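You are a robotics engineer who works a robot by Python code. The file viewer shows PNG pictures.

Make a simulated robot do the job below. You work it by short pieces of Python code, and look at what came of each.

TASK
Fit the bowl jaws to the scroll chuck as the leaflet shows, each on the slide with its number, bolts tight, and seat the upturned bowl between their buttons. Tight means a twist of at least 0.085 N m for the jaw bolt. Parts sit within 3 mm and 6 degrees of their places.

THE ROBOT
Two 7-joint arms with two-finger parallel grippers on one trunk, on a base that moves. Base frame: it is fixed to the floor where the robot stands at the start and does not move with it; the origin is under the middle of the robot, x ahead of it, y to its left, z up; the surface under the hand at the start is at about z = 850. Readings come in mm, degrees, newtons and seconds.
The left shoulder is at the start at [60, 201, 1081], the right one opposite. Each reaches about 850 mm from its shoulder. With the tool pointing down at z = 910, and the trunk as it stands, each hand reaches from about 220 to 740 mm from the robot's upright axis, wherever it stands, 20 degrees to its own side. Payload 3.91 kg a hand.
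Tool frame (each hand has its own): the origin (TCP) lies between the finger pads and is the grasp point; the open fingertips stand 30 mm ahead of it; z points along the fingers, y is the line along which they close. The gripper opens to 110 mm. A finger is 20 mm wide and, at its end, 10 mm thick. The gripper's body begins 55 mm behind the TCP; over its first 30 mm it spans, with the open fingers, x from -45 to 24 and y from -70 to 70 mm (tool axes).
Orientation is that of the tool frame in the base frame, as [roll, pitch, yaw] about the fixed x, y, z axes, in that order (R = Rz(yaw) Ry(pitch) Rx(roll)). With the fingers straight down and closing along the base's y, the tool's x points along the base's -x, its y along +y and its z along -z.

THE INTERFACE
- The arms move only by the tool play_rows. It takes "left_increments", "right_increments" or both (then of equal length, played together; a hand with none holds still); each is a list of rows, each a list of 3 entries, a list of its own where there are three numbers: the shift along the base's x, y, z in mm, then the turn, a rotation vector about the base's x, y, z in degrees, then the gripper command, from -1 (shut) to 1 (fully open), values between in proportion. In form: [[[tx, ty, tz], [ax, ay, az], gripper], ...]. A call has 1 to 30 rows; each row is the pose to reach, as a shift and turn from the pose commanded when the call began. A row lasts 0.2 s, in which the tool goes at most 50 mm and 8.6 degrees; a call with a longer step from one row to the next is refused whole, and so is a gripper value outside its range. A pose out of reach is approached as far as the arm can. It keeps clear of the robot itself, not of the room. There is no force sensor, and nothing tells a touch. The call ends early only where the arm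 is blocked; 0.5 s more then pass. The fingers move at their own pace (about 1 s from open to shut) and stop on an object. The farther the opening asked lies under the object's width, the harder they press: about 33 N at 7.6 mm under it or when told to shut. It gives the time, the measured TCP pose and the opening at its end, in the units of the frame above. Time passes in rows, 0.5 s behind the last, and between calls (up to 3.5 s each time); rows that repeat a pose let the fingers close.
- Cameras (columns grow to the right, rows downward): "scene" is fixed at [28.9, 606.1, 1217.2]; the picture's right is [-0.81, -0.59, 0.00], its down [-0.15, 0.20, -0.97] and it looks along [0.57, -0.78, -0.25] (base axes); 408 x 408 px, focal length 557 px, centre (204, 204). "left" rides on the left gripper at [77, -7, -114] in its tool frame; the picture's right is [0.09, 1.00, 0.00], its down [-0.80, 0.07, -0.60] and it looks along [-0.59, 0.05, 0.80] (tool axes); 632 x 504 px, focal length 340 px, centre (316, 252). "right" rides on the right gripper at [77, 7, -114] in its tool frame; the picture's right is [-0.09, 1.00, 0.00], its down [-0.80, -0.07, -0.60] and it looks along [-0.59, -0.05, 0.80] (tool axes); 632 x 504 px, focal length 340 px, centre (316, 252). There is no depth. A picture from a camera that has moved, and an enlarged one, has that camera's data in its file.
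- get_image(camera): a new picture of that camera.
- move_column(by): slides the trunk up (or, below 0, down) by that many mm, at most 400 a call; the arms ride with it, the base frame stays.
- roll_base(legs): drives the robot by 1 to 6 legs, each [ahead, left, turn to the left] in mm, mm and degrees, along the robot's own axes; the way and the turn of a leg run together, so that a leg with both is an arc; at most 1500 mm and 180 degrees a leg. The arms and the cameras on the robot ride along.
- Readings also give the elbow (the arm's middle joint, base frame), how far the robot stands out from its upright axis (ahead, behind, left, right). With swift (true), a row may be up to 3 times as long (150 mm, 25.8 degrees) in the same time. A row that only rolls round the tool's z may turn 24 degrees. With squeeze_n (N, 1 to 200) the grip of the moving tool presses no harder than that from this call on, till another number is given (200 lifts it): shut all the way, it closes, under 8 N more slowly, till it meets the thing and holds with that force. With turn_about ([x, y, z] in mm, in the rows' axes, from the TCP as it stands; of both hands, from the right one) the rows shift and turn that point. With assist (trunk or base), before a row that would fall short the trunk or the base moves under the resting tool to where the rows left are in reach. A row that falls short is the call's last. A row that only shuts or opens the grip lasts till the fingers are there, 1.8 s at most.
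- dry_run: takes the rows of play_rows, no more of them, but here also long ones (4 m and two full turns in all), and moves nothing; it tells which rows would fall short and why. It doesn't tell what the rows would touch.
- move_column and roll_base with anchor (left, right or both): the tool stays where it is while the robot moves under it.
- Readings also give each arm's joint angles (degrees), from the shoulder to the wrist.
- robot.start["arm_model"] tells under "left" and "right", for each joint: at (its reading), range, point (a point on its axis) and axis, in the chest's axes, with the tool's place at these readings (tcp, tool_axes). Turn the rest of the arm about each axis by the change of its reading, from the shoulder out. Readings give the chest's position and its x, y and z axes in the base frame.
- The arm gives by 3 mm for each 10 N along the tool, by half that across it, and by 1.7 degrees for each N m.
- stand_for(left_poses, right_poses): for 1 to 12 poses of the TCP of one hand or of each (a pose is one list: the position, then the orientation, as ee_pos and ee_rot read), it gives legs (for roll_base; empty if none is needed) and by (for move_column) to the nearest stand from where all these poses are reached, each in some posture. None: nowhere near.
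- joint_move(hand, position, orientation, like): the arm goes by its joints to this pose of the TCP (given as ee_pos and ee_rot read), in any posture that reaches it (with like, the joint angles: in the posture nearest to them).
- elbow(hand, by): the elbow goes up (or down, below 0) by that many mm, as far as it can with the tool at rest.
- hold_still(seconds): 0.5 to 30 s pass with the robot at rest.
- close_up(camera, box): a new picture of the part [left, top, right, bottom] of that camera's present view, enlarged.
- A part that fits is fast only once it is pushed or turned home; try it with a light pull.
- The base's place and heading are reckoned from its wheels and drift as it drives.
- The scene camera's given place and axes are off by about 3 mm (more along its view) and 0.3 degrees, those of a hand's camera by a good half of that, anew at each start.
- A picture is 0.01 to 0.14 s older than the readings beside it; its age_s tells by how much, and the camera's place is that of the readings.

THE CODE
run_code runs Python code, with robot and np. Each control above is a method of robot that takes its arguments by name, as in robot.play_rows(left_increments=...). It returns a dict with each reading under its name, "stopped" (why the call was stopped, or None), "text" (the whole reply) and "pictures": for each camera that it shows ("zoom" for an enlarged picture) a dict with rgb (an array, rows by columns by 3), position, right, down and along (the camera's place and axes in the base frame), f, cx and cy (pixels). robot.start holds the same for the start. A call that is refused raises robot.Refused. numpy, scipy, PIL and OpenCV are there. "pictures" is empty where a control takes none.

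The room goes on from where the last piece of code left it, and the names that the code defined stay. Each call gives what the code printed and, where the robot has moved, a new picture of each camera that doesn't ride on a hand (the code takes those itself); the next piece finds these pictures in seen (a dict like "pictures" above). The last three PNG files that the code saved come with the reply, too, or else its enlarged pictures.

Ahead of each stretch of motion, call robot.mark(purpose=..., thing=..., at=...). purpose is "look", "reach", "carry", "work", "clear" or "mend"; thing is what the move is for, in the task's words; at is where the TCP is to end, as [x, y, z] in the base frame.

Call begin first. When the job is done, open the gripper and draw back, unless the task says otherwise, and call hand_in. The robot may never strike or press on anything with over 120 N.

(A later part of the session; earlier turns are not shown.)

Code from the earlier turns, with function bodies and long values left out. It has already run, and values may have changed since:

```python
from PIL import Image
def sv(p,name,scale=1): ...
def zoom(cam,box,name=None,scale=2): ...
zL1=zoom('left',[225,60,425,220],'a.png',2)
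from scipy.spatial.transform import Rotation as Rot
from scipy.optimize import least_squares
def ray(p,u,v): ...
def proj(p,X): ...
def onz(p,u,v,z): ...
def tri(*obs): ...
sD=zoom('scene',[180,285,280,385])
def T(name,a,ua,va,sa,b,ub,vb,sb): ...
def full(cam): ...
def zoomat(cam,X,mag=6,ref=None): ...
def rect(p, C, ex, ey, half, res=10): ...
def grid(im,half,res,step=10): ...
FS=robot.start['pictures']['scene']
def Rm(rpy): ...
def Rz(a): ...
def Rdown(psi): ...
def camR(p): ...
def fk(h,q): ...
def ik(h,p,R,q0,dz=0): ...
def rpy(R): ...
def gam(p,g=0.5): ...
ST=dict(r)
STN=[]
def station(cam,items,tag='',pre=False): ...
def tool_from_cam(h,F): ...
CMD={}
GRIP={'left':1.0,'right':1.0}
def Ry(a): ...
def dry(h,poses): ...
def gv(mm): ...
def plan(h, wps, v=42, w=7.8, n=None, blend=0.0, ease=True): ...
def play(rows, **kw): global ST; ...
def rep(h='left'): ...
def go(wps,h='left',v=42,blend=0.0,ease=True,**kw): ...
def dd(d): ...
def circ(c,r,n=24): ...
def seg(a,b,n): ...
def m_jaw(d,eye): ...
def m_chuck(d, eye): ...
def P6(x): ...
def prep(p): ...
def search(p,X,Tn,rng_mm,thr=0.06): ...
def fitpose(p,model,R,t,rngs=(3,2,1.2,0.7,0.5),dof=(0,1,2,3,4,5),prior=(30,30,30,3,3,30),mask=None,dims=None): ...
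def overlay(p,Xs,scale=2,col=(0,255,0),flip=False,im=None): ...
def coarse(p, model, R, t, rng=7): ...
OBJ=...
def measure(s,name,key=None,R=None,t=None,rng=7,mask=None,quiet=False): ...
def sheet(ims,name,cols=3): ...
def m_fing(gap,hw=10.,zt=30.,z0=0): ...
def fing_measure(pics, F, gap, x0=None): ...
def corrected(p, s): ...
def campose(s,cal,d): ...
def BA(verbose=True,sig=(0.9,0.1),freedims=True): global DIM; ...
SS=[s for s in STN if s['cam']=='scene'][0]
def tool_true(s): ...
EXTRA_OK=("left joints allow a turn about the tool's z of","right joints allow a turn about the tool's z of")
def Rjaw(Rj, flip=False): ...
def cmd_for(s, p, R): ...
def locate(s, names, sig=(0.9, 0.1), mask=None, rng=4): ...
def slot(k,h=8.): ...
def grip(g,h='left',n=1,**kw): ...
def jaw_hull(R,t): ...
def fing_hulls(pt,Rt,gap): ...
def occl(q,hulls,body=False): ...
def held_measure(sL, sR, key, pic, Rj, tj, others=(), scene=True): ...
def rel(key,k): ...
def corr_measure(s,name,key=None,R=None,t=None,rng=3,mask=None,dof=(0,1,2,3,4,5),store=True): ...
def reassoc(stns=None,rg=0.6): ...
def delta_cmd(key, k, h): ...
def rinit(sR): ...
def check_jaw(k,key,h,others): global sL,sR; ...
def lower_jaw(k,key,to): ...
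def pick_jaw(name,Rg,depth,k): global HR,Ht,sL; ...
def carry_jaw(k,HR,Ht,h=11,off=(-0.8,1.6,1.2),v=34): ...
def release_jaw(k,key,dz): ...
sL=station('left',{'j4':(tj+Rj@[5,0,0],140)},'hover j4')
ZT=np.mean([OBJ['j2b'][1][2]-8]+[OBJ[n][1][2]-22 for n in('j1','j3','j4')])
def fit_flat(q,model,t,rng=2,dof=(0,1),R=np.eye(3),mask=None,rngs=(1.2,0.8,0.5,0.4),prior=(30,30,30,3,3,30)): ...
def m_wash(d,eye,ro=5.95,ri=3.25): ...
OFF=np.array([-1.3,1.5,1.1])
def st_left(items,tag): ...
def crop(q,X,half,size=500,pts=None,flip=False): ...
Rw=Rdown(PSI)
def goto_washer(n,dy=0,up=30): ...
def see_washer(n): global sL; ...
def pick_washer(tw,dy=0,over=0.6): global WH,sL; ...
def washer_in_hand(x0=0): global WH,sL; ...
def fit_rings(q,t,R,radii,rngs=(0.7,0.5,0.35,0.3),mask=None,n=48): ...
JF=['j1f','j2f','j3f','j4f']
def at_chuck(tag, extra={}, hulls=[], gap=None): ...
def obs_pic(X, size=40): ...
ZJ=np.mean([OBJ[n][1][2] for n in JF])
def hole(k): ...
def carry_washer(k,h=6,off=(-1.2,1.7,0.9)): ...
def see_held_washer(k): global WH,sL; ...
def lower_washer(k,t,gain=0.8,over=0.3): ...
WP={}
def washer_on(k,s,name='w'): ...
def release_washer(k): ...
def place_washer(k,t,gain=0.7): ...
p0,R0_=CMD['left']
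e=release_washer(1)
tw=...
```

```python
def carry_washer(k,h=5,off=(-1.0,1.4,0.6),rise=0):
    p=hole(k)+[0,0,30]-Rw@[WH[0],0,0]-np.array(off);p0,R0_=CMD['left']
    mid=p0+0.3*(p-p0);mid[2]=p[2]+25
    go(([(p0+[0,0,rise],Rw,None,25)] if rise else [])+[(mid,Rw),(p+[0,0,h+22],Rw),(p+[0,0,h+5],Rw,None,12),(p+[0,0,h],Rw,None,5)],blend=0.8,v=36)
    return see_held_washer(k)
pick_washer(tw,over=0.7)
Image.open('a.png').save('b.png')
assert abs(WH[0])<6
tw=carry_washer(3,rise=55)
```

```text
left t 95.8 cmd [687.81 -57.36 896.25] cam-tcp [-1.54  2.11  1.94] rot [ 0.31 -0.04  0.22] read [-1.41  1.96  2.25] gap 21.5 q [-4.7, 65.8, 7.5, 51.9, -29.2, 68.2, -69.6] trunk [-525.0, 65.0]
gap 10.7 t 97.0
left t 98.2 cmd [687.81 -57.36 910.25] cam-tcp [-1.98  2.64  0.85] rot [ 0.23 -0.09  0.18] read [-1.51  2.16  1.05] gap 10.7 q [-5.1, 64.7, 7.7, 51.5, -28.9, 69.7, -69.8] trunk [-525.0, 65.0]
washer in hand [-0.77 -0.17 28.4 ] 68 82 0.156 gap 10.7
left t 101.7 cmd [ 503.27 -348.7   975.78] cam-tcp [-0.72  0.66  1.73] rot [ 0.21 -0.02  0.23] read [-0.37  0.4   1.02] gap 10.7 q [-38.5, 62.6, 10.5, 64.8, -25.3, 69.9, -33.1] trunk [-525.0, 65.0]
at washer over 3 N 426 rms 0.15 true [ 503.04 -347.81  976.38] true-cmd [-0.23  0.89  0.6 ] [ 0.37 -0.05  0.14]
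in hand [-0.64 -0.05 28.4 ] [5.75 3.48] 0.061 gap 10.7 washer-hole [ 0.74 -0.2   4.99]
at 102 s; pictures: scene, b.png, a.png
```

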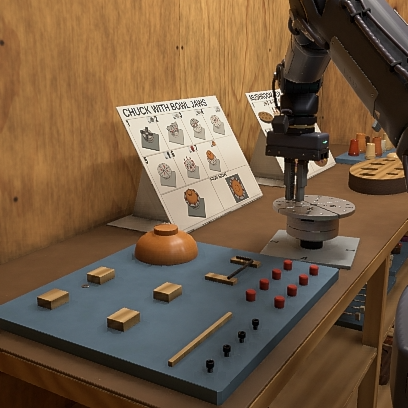

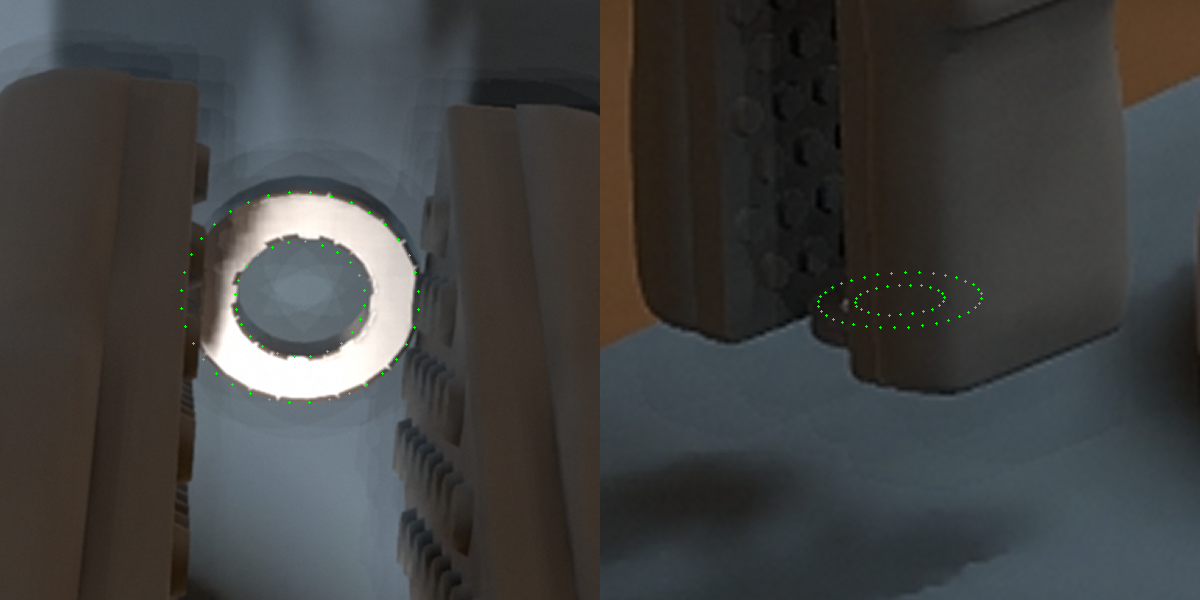

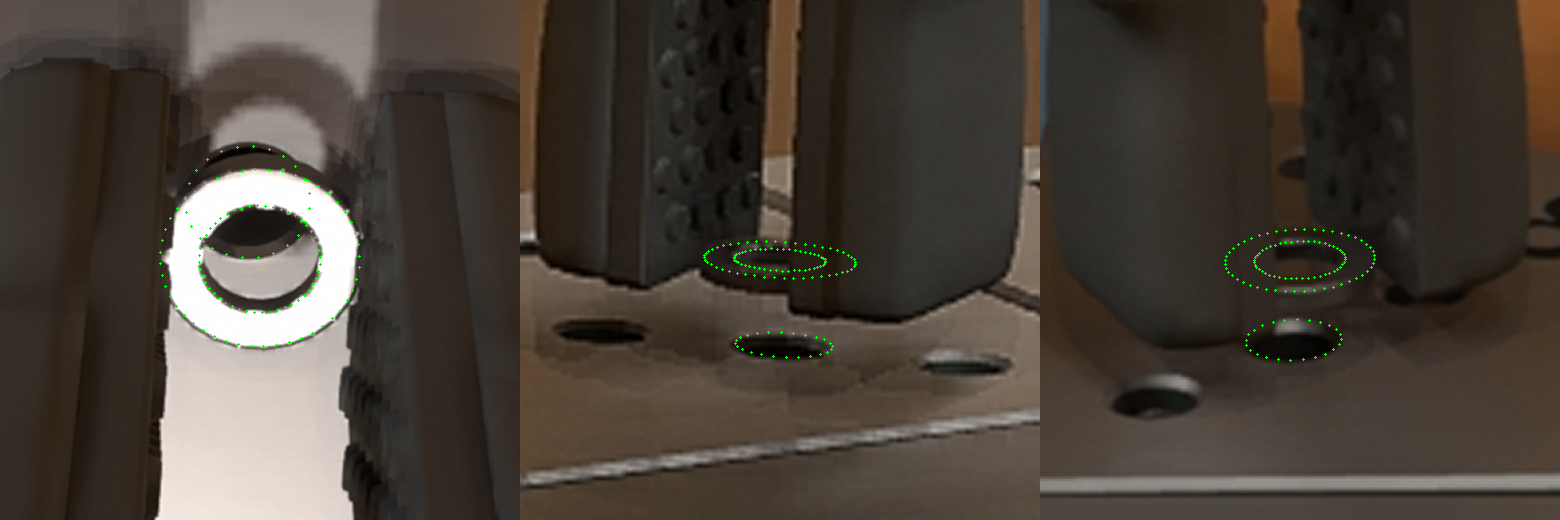

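```python
def place_washer(k,t,gain=0.5):
    bias=np.array([0,0.35,0]);pt,Rt=tool_true(sL)
    e=t+bias-hole(k);dz=pt[2]-30-ZJ;p0,R0_=CMD['left'];p1=p0-gain*np.r_[e[:2],0];print('error',e[:2],'dz',dz)
    go([(p1-[0,0,2],R0_,None,2.5),(p1-[0,0,dz+0.2],R0_,None,2)])
    for i in range(3):
        e=see_held_washer(k)+bias-hole(k);print('error',e)
        if np.hypot(*e[:2])<0.5: return release_washer(k)
        if i<2: p0=CMD['left'][0];play({'left':[(p0-0.6*np.r_[e[:2],0],R0_,-1)]})
    return 9
e=place_washer(3,tw);print(e)
if e<0.7: tw=goto_washer('C',dy=3,up=30)
```

```text
error [0.74 0.15] dz 4.999178050580213
left t 102.6 cmd [ 502.9  -348.78  970.58] cam-tcp [-0.89  0.55  1.36] rot [ 0.12 -0.09  0.17] read [-0.8   0.28  1.52] gap 10.7 q [-38.4, 62.9, 10.4, 65.2, -25.4, 69.1, -32.9] trunk [-525.0, 65.0]
at washer over 3 N 408 rms 0.153 true [ 502.14 -348.01  971.34] true-cmd [-0.77  0.77  0.75] [ 0.33 -0.1   0.13]
in hand [-0.66 -0.01 28.4 ] [5.75 3.37] 0.045 gap 10.7 washer-hole [-0.1  -0.44 -0.05]
error [-0.1  -0.09  1.55]
gap 19.6 t 103.4
at released 3 N 404 rms 0.157 true [ 501.91 -347.56  971.37] true-cmd [-0.99  1.22  0.79] [ 0.33 -0.07  0.13]
washer 3 off hole [-0.09 -0.28  1.6 ] [5.74 3.37] 0.042
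0.29460313924896614
left t 107.3 cmd [657.57  58.62 906.65] cam-tcp [-1.1   2.34  1.11] rot [0.07 0.42 0.07] read [-0.27  1.38  2.55] gap 21.4 q [5.7, 55.1, 5.9, 63.5, -28.1, 63.8, -79.3] trunk [-525.0, 65.0]
washer seen at [657.15  56.26 869.35] 73 82 0.175 scene said [656.27  57.12 869.35] tool [656.54  60.35 908.04]
at 107 s; pictures: scene, b.png, a.png
```

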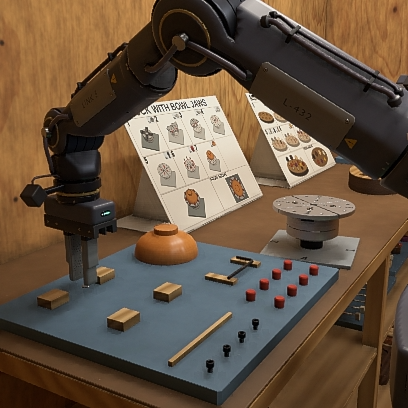

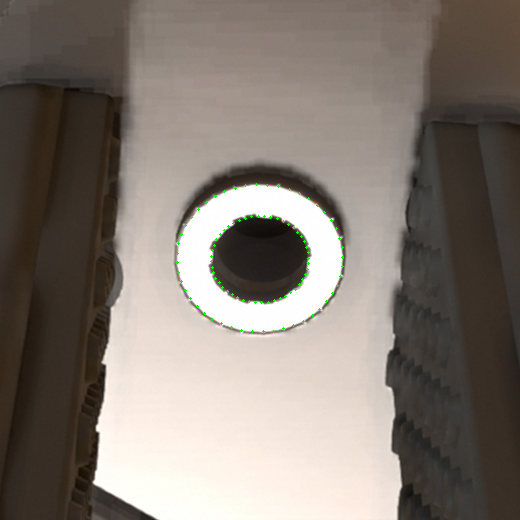

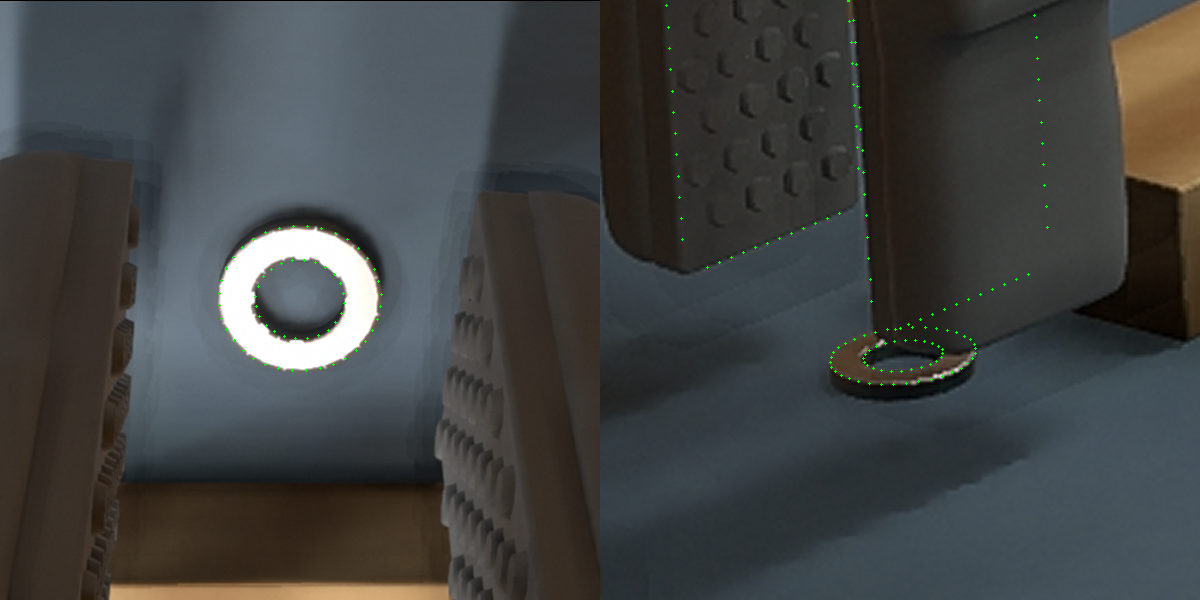

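```python
pick_washer(tw,dy=1.5,over=0.6)
Image.open('a.png').save('c.png')
assert abs(WH[0])<6
tw=carry_washer(2,rise=40)
assert ST['left_finger_gap']>9
e=place_washer(2,tw);print(e)
```

```text
left t 108.7 cmd [658.19  56.03 895.75] cam-tcp [-2.26  1.94  2.11] rot [0.09 0.19 0.  ] read [-1.09  1.67  2.05] gap 21.7 q [5.7, 56.2, 5.8, 63.4, -28.2, 62.7, -79.0] trunk [-525.0, 65.0]
gap 10.8 t 109.9
left t 111.2 cmd [658.19  56.03 909.75] cam-tcp [-1.03  2.54  1.56] rot [0.18 0.34 0.11] read [-2.29  1.67  2.05] gap 10.8 q [5.3, 55.0, 5.9, 63.3, -28.0, 64.2, -79.1] trunk [-525.0, 65.0]
washer in hand [-1.06 -0.03 28.4 ] 77 82 0.172 gap 10.8
left t 115.4 cmd [ 478.35 -392.5   975.78] cam-tcp [-1.69  0.59  0.82] rot [-0.01  0.06  0.06] read [-1.45  1.3  -0.68] gap 10.8 q [-43.4, 66.1, 10.7, 60.5, -24.0, 71.3, -29.6] trunk [-525.0, 65.0]
at washer over 2 N 468 rms 0.153 true [ 477.49 -391.61  975.82] true-cmd [-0.86  0.89  0.04] [0.02 0.06 0.02]
in hand [-0.96 -0.09 28.4 ] [5.74 3.45] 0.056 gap 10.8 washer-hole [ 0.02 -0.41  4.44]
error [ 0.02 -0.06] dz 4.436123374684257
left t 116.3 cmd [ 478.34 -392.47  971.15] cam-tcp [-1.63  1.39  0.91] rot [-0.04 -0.01 -0.  ] read [-1.44  1.27  1.15] gap 10.8 q [-43.3, 66.4, 10.6, 60.9, -24.1, 70.6, -29.6] trunk [-525.0, 65.0]
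at washer over 2 N 458 rms 0.146 true [ 477.58 -391.34  971.44] true-cmd [-0.76  1.13  0.29] [0.06 0.03 0.02]
in hand [-0.99 -0.08 28.4 ] [5.75 3.39] 0.067 gap 10.8 washer-hole [ 0.13 -0.14  0.05]
error [0.13 0.21 1.65]
gap 19.6 t 117.1
at released 2 N 448 rms 0.151 true [ 478.06 -391.43  971.58] true-cmd [-0.28  1.05  0.43] [0.07 0.11 0.01]
washer 2 off hole [ 0.65 -0.12  1.6 ] [5.73 3.38] 0.041
0.661924536528066
at 117 s; pictures: scene, c.png, a.png, b.png
```

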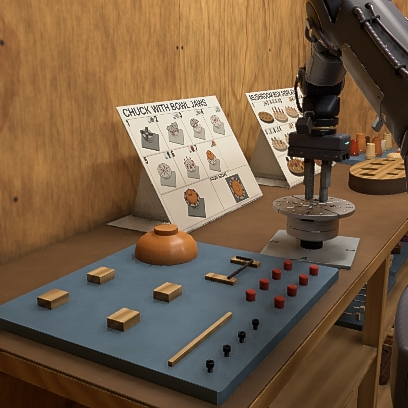

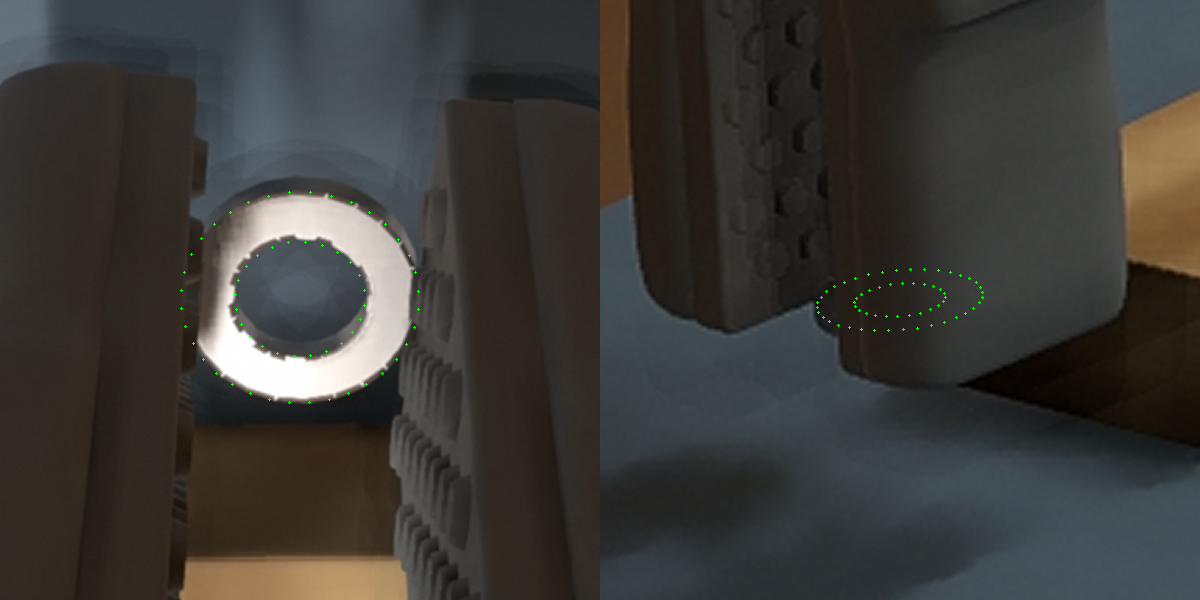

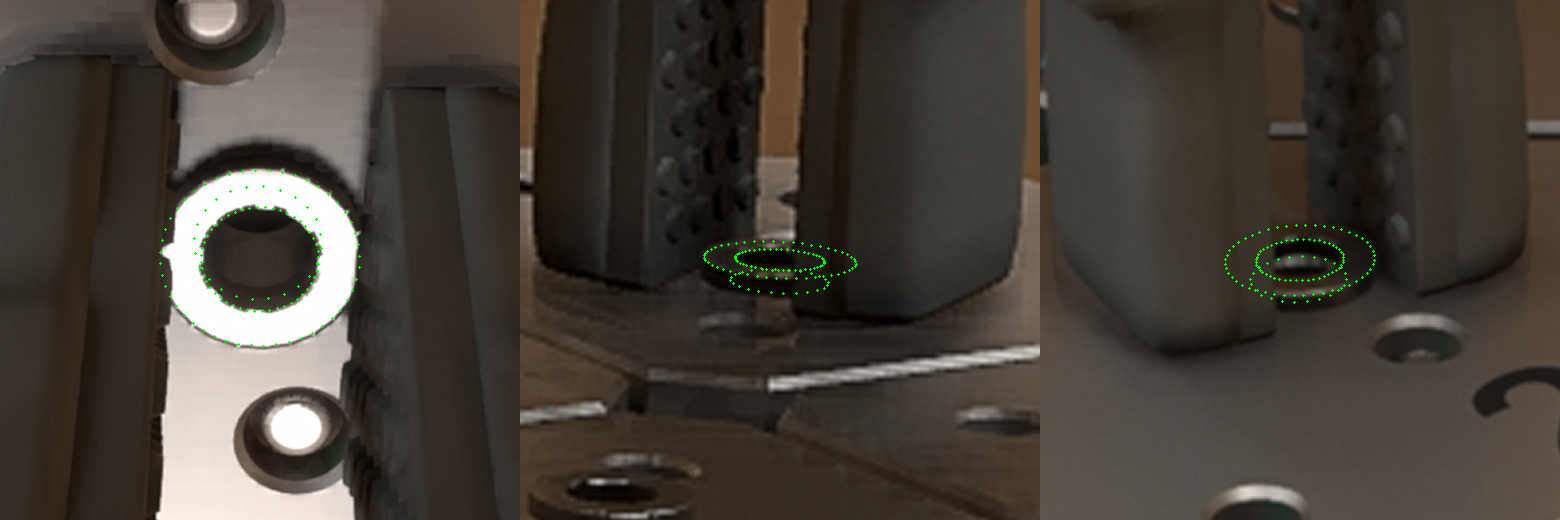

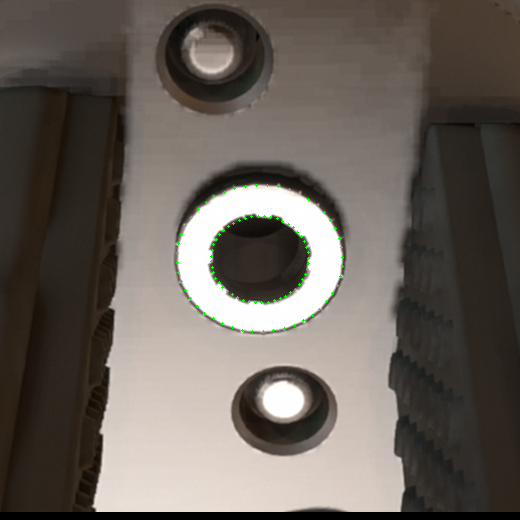

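```python
def m_cyl(r,h,rt=None):
    # top rim, near bottom rim and side lines of an upright cylinder, origin at the top
    def m(d,eye):
        a=circ((0,0,-0.3 if rt is None else 0),r if rt is None else rt,36);X=[a[0]];Tn=[a[1]]
        e=np.r_[eye[:2],0]/np.hypot(*eye[:2]);b=circ((0,0,-h),r,36);k=b[0]@e>0.2*r;X.append(b[0][k]);Tn.append(b[1][k]);n=np.array([-e[1],e[0],0])
        for s in(1,-1):
            c=seg(s*r*n+[0,0,-1.2],s*r*n+[0,0,-h+0.3],8);X.append(c[0]);Tn.append(c[1])
        return np.vstack(X),np.vstack(Tn)
    return m
sp=[s for s in STN if s['tag']=='start' and s['cam']=='left'][0]
qa=corrected(zL1,sp);qb=corrected(sD,SS);BO=[];ims=[]
for s_,l_ in [((771,357),(423,118)),((631,483),(659,117)),((477,622),(894,115)),((306,777),(1130,112))]:
    X,e=tri((qb,s_[0]/2.5,s_[1]/2.5),(qa,l_[0]/2,l_[1]/2));print(X,e,X[2]-ZT);BO.append(X)
    q=corrected(zoomat('scene',X,6,FS),SS)
    pts=np.vstack([m_cyl(5,6)(0,q['position']-X)[0],circ((0,0,ZT-X[2]),3)[0]])+X
    ims.append(crop(q,X-[0,0,6],14,600,pts))
sheet(ims,'a.png',2)
zoom('scene',[143,148,163,168],'b.png',2)
```

```text
[368.29  21.44 881.05] [0.01, 0.01] 13.299959934261892
[364.51  61.23 881.27] [0.03, 0.03] 13.5205013349605
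[360.72 100.83 881.31] [0.15, 0.15] 13.563705227196692
[356.87 140.57 881.23] [0.35, 0.35] 13.479296985127007
at 117 s; pictures: a.png, b.png
```

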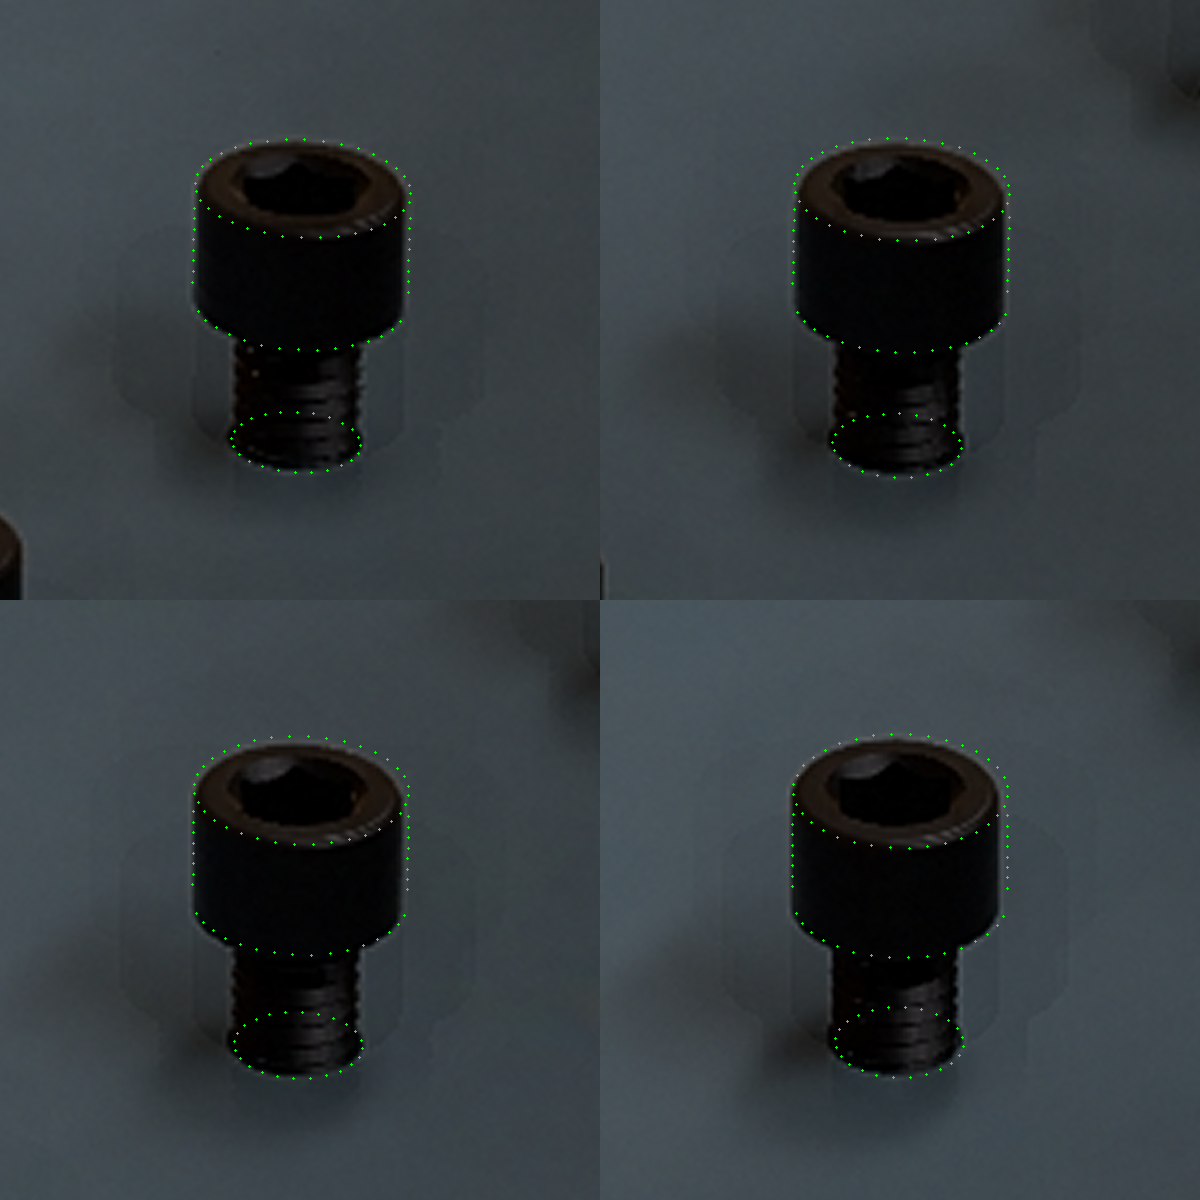

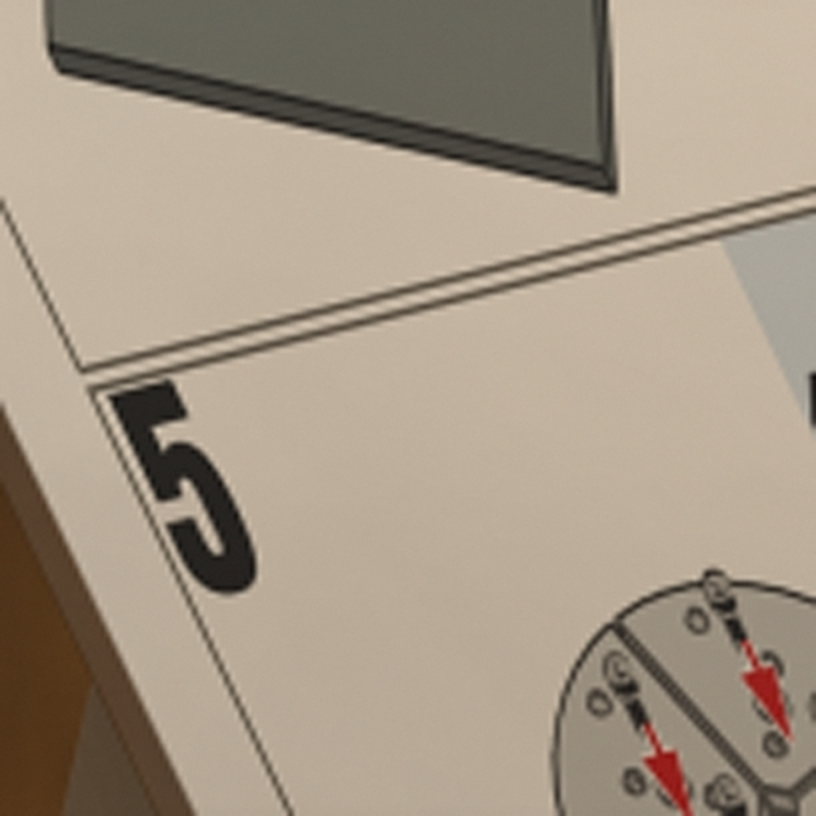

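```python
ZB=ZT+13.4
for X in BO: X[2]=ZB
def path_turn(psi0,psi1,pts):
    # pts: list of (pos,share of the turn,grip,speed)
    return [(p,Rdown(psi0+(psi1-psi0)*f),g,v) for p,f,g,v in pts]
def psi_of(R): return np.degrees(np.arctan2(-R[0,1],R[1,1]))
def see_top(X,r,h,rt,size=40,gap=None):
    global sL
    sL=st_left({'w':(X,size)},'top');q=corrected(sL['pics']['w'],sL);pt,Rt=tool_true(sL);m=m_cyl(r,h,rt)
    R,t,o=fit_flat(q,m,np.array(X,float),3,mask=occl(q,fing_hulls(pt,Rt,ST['left_finger_gap'])));print('seen at',t,o['N'],o['tot'],round(o['rms'],3),'expected',X,'tool',pt)
    qs=corrected(zoomat('scene',X+[0,0,3],6,FS),SS)
    sheet([crop(q,t,20,600,m(0,q['position']-t)[0]+t),crop(qs,X+[0,0,3],25,600,np.vstack([m(0,qs['position']-X)[0]+X,m_fing(ST['left_finger_gap']+1.4,9.65)[0]@Rt.T+pt]))],'a.png',2)
    return t
def goto_bolt(i,psi0,psi1=5,up=25):
    p0,R0_=CMD['left'];ph=BO[i]+[0,0,30+4]-OFF
    robot.mark(purpose='reach',thing='jaw bolt',at=(BO[i]+[0,0,25]).tolist())
    a=p0+[0,0,up];b=ph+[0,0,60]
    go(path_turn(psi0,psi1,[(a,0,None,16),((a+b)/2+[0,0,10],0.5,gv(22),42),(b,1,None,42),(ph+[0,0,8],1,None,24),(ph,1,None,8)]),blend=0.8)
    return see_top(BO[i],4.9,6,None)
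tb=goto_bolt(0,-90)
qr=obs_pic(OBJ['chuck'][1]+[0,0,8],100)
Image.fromarray(qr['rgb']).rotate(180).resize((1264,1008)).save('b.png')
```

```text
left t 121.2 cmd [369.59  19.94 914.05] cam-tcp [-1.62  2.52  0.58] rot [0.14 0.08 0.29] read [-2.39  1.86  2.45] gap 22.5 q [-22.8, 22.3, -23.0, 132.0, -23.7, 29.9, 27.4] trunk [-525.0, 65.0]
seen at [367.57  21.53 881.15] 65 67 0.188 expected [368.29  21.44 881.15] tool [367.98  21.81 915.26]
at 121 s; pictures: scene, a.png, b.png
```

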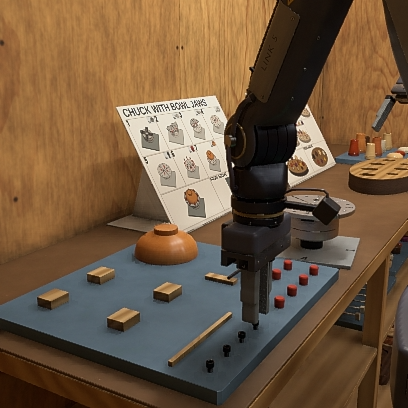

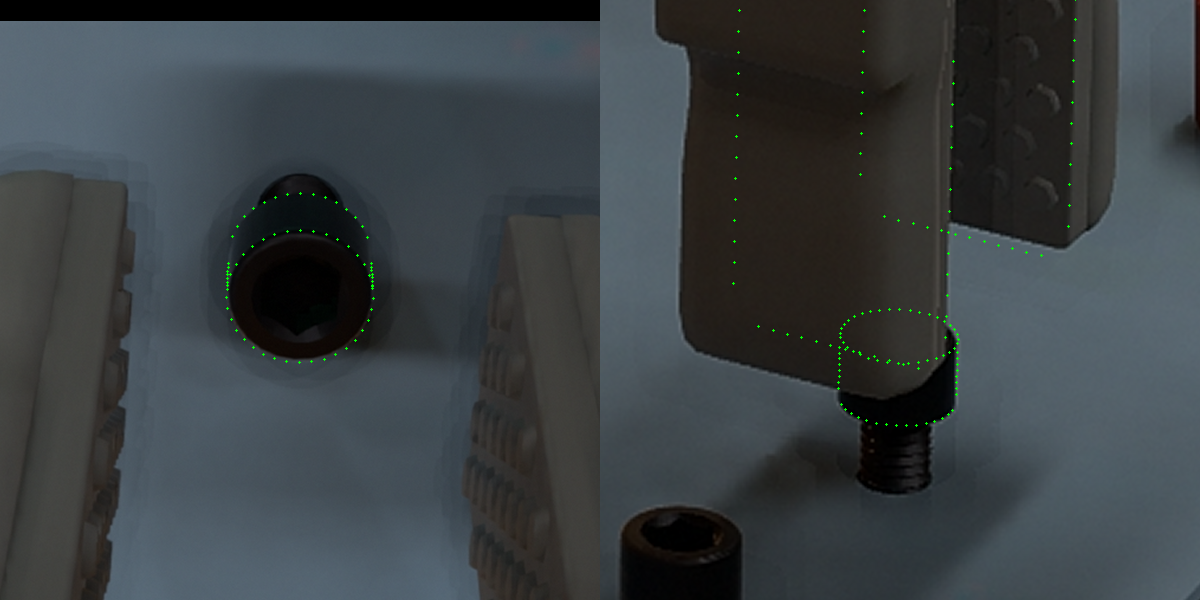

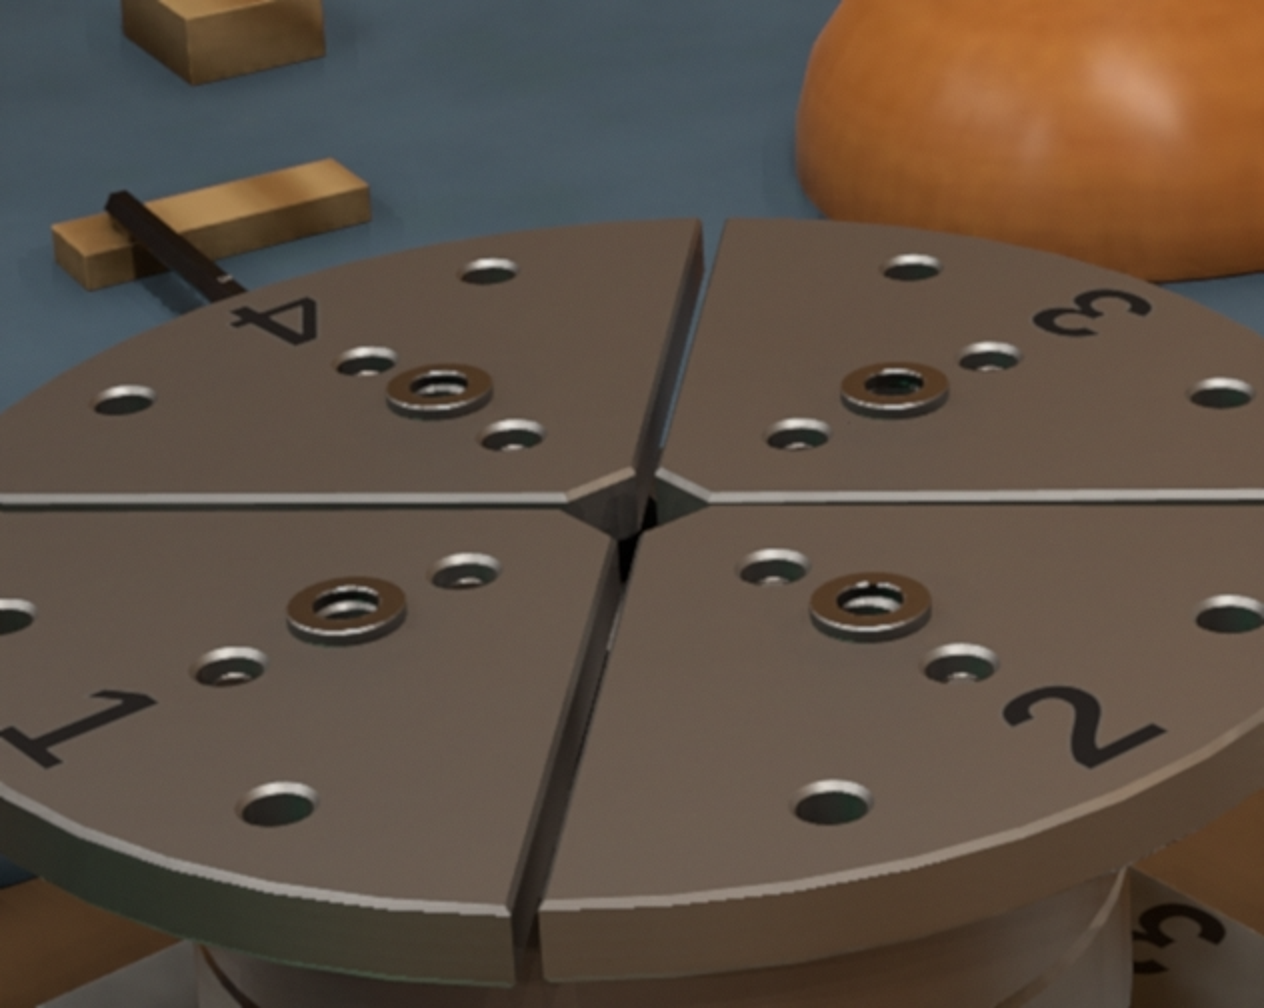

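```python
def solve(terms,x0,sig,rngs=(1.3,0.9,0.6,0.45),mu=None):
    x=np.array(x0,float);sig=np.array(sig,float);mu=x.copy() if mu is None else np.array(mu,float)
    for rg in rngs:
        ob=[]
        for q,f,mask in terms:
            X,Tn=f(x);m,n,sc,ok,b=search(q,X,Tn,rg)
            if mask is not None: ok&=mask(X,X)
            ob.append((q,f,m[ok],n[ok],sc[ok],ok))
        def res(y): return np.concatenate([((proj(q,f(y)[0][ok])-m)*n).sum(1)/sc for q,f,m,n,sc,ok in ob]+[0.35*(y-mu)/sig])
        s=least_squares(res,x,loss='cauchy',f_scale=rg/3.5);x=s.x
    k=0;st=[]
    for o in ob:
        n=int(o[5].sum());st.append((n,round(float(np.median(np.abs(s.fun[k:k+n]))),2) if n else None));k+=n
    return x,st
def fing_term(q,pt,Rt,gap,idx=slice(0,3),extra=[]):
    # inner face edges of the finger that faces the camera q, and the inner edge of the nearer one
    eye=Rt.T@(q['position']-pt);s_=-np.sign(eye[1]);y=s_*(gap/2+0.75);hw=9.65;xn=np.sign(eye[0])*hw
    E=[seg((-hw+1,y,30),(hw-1,y,30),14),seg((hw,y,8),(hw,y,29),12),seg((-hw,y,8),(-hw,y,29),12)]
    X=np.vstack([e[0] for e in E])@Rt.T+pt;Tn=np.vstack([e[1] for e in E])@Rt.T
    H=fing_hulls(pt,Rt,gap);near=H[2:] if s_>0 else H[:2]
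    return (q,lambda x:(X+x[idx],Tn),occl(q,near+list(extra)))
def cyl_hull(t,r,h): return np.vstack([circ((0,0,0),r)[0],circ((0,0,-h),r)[0]])+t
def see_top(X,r,h,rt,size=40):
    global sL
    X=np.array(X,float);gap=ST['left_finger_gap']
    sL=st_left({'w':(X,size)},'top');q=corrected(sL['pics']['w'],sL);pt,Rt=tool_true(sL);m=m_cyl(r,h,rt);fh=fing_hulls(pt,Rt,gap)
    qs=corrected(zoomat('scene',X+[0,0,5],6,FS),SS)
    R,t,o=fit_flat(q,m,X,3,mask=occl(q,fh));Xl,Tl=m(0,q['position']-t);Xs,Ts=m(0,qs['position']-X)
    terms=[(q,lambda x:(Xl+X+np.r_[x[3:5],0]-x[:3],Tl),occl(q,fh)),(qs,lambda x:(Xs+X+np.r_[x[3:5],0],Ts),occl(qs,fh)),fing_term(qs,pt,Rt,gap,extra=[cyl_hull(X,r,h)])]
    x,st=solve(terms,np.r_[X-t,0,0],[.7,.7,.7,.5,.5],mu=np.zeros(5))
    sL['d'][:3]+=x[:3];pt=pt+x[:3];t=X+np.r_[x[3:5],0];print('shift',x,st,'part',t,'tool',pt,'true-cmd',pt-sL['cmd'][0])
    q=corrected(sL['pics']['w'],sL)
    sheet([crop(q,t,20,600,Xl+t),crop(qs,X+[0,0,3],25,600,np.vstack([Xs+t,terms[2][1](x)[0]]))],'a.png',2)
    return t
tb=see_top(BO[0],4.9,6,None)
```

```text
shift [ 0.09 -0.1   0.97 -0.18  0.1 ] [(67, 0.17), (8, 0.16), (18, 0.05)] part [368.11  21.54 881.15] tool [368.07  21.72 916.23] true-cmd [-1.53  1.78  2.19]
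at 121 s; pictures: a.png
```

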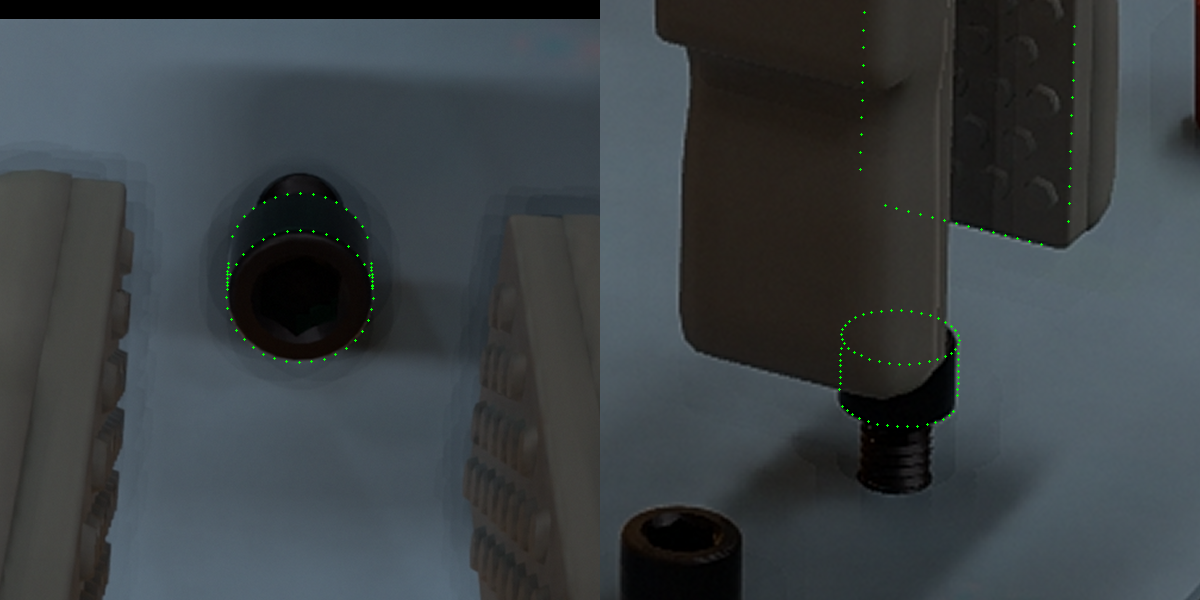

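```python
def m_bolt(L):
    def m(d,eye):
        X,Tn=m_cyl(4.9,6)(0,eye);e=np.r_[eye[:2],0]/np.hypot(*eye[:2]);n=np.array([-e[1],e[0],0]);X=[X];Tn=[Tn]
        for s in(1,-1):
            c=seg(s*2.85*n+[0,0,-8],s*2.85*n+[0,0,-6-L+0.8],14);X.append(c[0]);Tn.append(c[1])
        b=circ((0,0,-6-L),2.3,24);k=b[0]@e>0.3;X.append(b[0][k]);Tn.append(b[1][k])
        return np.vstack(X),np.vstack(Tn)
    return m
def pick_top(t,r,h,rt,depth,lift,sq,thing,to,gaps):
    pt,Rt=tool_true(sL);p0,R0_=CMD['left'];e=pt-t;p1=p0-0.7*np.r_[e[:2],0];dz=e[2]-(30-depth)
    go([(p1-[0,0,dz*0.5],R0_,None,5),(p1-[0,0,dz],R0_,None,3)])
    t=see_top(t,r,h,rt);e=tool_true(sL)[0]-t-[0,0,30-depth];print('grip error',e)
    if np.hypot(*e[:2])>0.7 or abs(e[2])>0.7:
        p0=CMD['left'][0];play({'left':[(p0-0.6*e,R0_,GRIP['left'])]})
    grip(-1,squeeze_n=sq)
    assert gaps[0]<ST['left_finger_gap']<gaps[1]
    robot.mark(purpose='carry',thing=thing,at=[float(v) for v in to])
    go([(CMD['left'][0]+[0,0,lift],R0_,None,7)])
pick_top(tb,4.9,6,None,5.2,22,20,'jaw bolt',hole(4)+[0,0,38],(6,11))
F=full('left');pt,Rt=tool_from_cam('left',F);sL=st_left({'w':(pt+Rt@[0,0,30],40)},'bolt in hand');pt,Rt=tool_true(sL)
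t=pt+Rt@[0,0,24.8];q=corrected(sL['pics']['w'],sL);qs=corrected(zoomat('scene',t-[0,0,8],6,FS),SS)
sheet([crop(q,t-[0,0,5],15,700,m_bolt(14)(0,q['position']-t)[0]+t),crop(qs,t-[0,0,10],18,700,m_bolt(14)(0,qs['position']-t)[0]+t)],'b.png',2)
```

```text
left t 122.5 cmd [369.63  19.81 903.76] cam-tcp [-2.62  1.09  0.41] rot [0.09 0.12 0.25] read [-0.43  1.69  1.24] gap 22.5 q [-22.1, 24.5, -23.1, 132.3, -23.9, 27.3, 27.5] trunk [-525.0, 65.0]
shift [-0.31  0.15  0.8  -0.5  -0.01] [(67, 0.15), (0, None), (19, 0.04)] part [367.61  21.53 881.15] tool [367.79  21.38 905.48] true-cmd [-1.84  1.57  1.72]
grip error [ 0.18 -0.15 -0.47]
gap 8.6 t 123.6
left t 125.1 cmd [369.63  19.81 925.76] cam-tcp [-1.26  1.9   0.21] rot [0.32 0.39 0.23] read [-0.33  0.19  0.14] gap 8.5 q [-23.7, 20.4, -22.7, 131.4, -23.4, 33.0, 27.4] trunk [-525.0, 65.0]
at 125 s; pictures: scene, a.png, b.png
```

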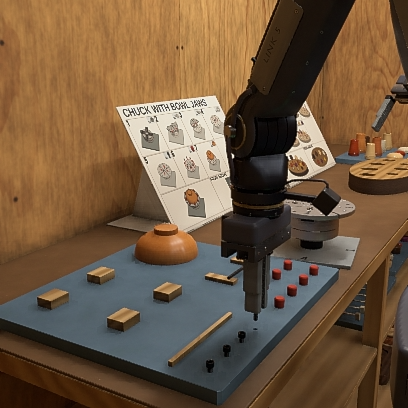

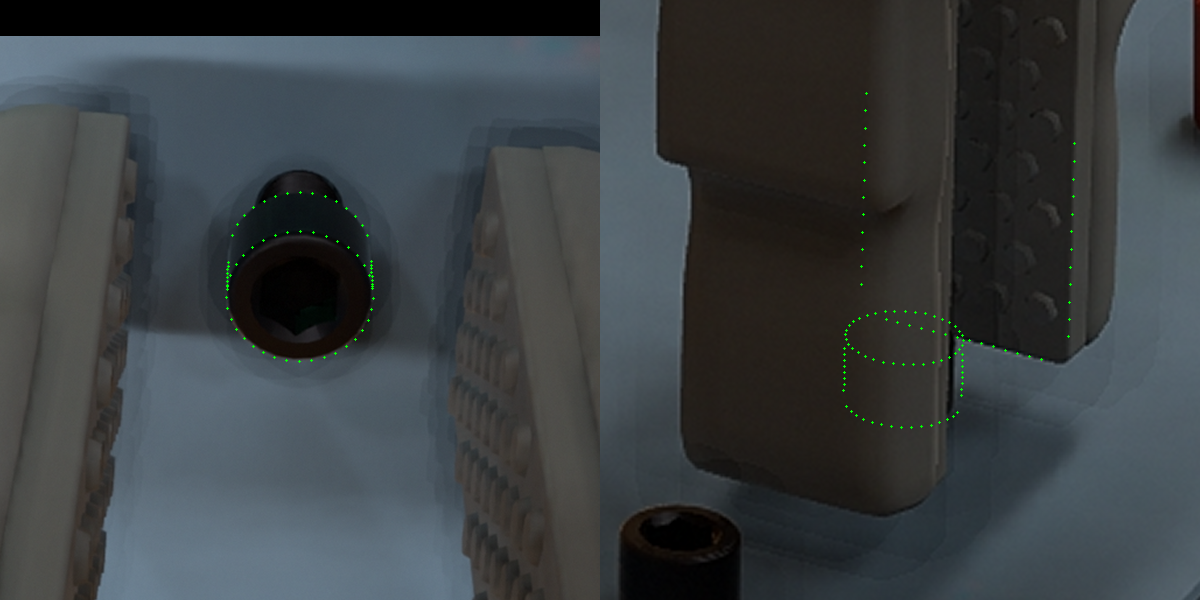

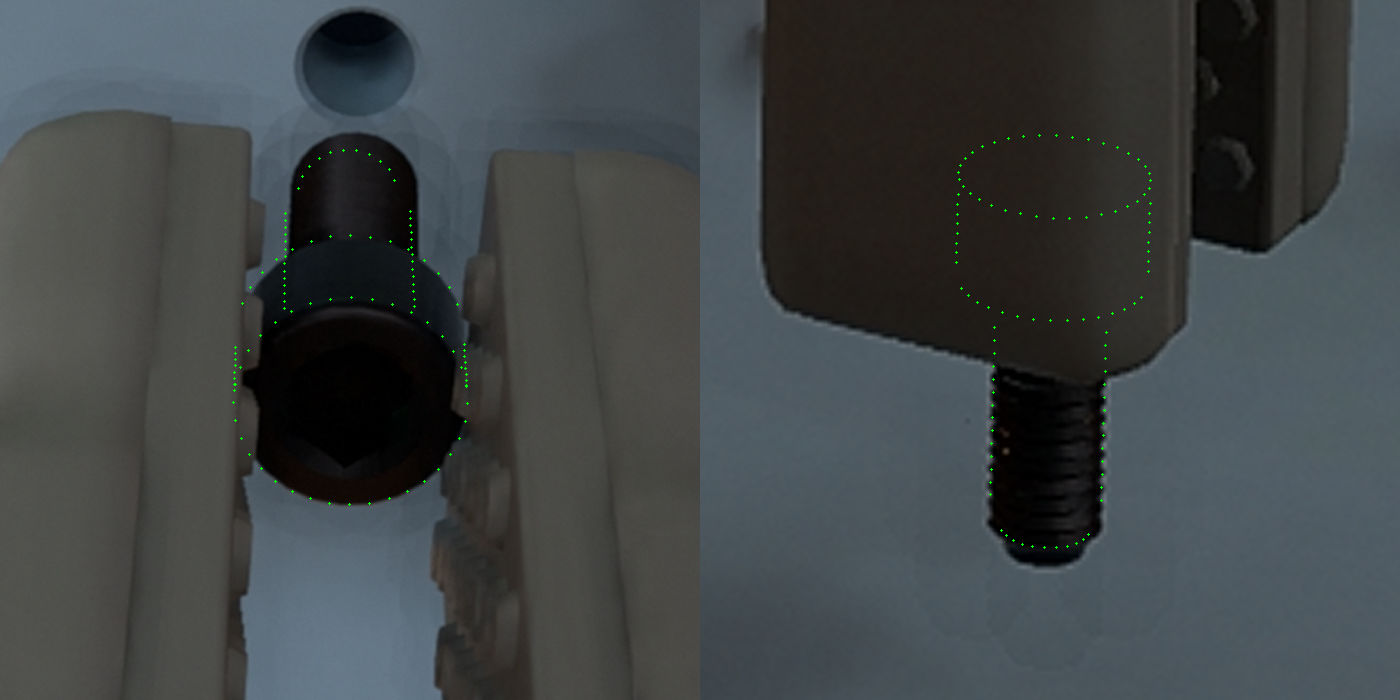

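```python
LB=15.5
def carry_to(P,psi0,psi1,off=(-1.0,1.3,0.7),over=20):
    p=np.array(P)-np.array(off);p0,R0_=CMD['left'];mid=p0+0.3*(p-p0);mid[2]=p[2]+over-3
    go(path_turn(psi0,psi1,[(mid,0.3,None,36),(p+[0,0,over],1,None,36),(p+[0,0,5],1,None,12),(p,1,None,5)]),blend=0.8)
def obs_loc(X,size=40,hulls=[]):
    # right camera, located from the jaws
    s=station('right',{'all':(OBJ['chuck'][1]+[0,0,8],140),'z':(X,size)},'obs');STN.pop();rinit(s)
    q=corrected(s['pics']['all'],s);c=OBJ['chuck'][1]
    def allm(d,eye):
        X,Tn=m_jaw(d,None);return np.vstack([X@OBJ[n][0].T+OBJ[n][1]-c for n in JF]),np.vstack([Tn@OBJ[n][0].T for n in JF])
    R,t,o=fitpose(q,allm,np.eye(3),c,rngs=(1,0.7,0.5),mask=occl(q,hulls),dof=(0,1,2),prior=(.5,.5,.5,1,1,1))
    s['d'][:3]-=t-c
    return corrected(s['pics']['z'],s)
def see_held(m,H,k_tag,top0,depth_pt,hulls=[],show=12,extra=None):
    # held upright part: fit its place (top centre) and lean from all three cameras
    global sL
    F=full('left');pt,Rt=tool_from_cam('left',F);gap=ST['left_finger_gap']
    own=cyl_hull(pt+Rt@[0,0,top0],9,24)
    sL=at_chuck(k_tag,{'w':(pt+Rt@[0,0,top0+8],45)},hulls=hulls+[own]);pt,Rt=tool_true(sL);fh=fing_hulls(pt,Rt,gap)
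    t0=pt+Rt@[0,0,top0];mid=t0-[0,0,depth_pt*0.7]
    q=corrected(sL['pics']['w'],sL);qs=corrected(zoomat('scene',mid,6,FS),SS);qr=obs_loc(mid,45,fh+hulls+[own])
    def term(qq):
        X,Tn=m(0,qq['position']-t0)
        def f(x):
            R=Rot.from_rotvec([x[3],x[4],0],degrees=True).as_matrix();return X@R.T+t0+x[:3],Tn@R.T
        near=[h for h in fh if qq is q or (h.mean(0)-t0)@qq['along']<3]
        return (qq,f,occl(qq,near+(extra or [])))
    terms=[term(x) for x in(q,qs,qr)]
    x,st=solve(terms,np.zeros(5),[1,1,1,1.5,1.5]);R=Rot.from_rotvec([x[3],x[4],0],degrees=True).as_matrix()
    top=t0+x[:3];tip=top+R@[0,0,-depth_pt]
    print('fit',x,st,'in hand',Rt.T@(top-pt),'top-H',top-H,'tip-H',tip-H,'gap',gap)
    Xh=circ(H,3.3)[0]
    sheet([crop(qq,mid,show+3*(i>0),520,np.vstack([f(x)[0],Xh]),i==2) for i,(qq,f,_) in enumerate(terms)],'a.png',3)
    return top,tip
K=4
carry_to(WP[K]*[1,1,0]+[0,0,ZJ+1.6+4+LB+6+24.7],5,95)
top,tip=see_held(m_bolt(LB),WP[K],'bolt over 4',24.7,LB+6,show=16)
print({k:ST[k] for k in EXTRA_OK if k in ST})
```

```text
left t 128.6 cmd [ 459.36 -324.19  992.48] cam-tcp [-1.26  1.41  1.21] rot [0.03 0.19 0.18] read [-0.06  0.89  1.22] gap 8.5 q [-60.8, 56.2, -25.3, 78.1, 7.3, 63.0, 134.2] trunk [-525.0, 65.0]
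at bolt over 4 N 425 rms 0.144 true [ 459.07 -322.6   992.74] true-cmd [-0.29  1.59  0.26] [-0.21  0.19  0.  ]
fit [-0.27  0.07  0.27 -1.4  -0.36] [(64, 0.09), (43, 0.23), (42, 0.1)] in hand [-0.09  0.27 24.43] top-H [ 0.36  0.27 25.33] tip-H [ 0.49 -0.26  3.84] gap 8.5
{"left joints allow a turn about the tool's z of": [350.0, -70.0]}
at 129 s; pictures: scene, a.png
```

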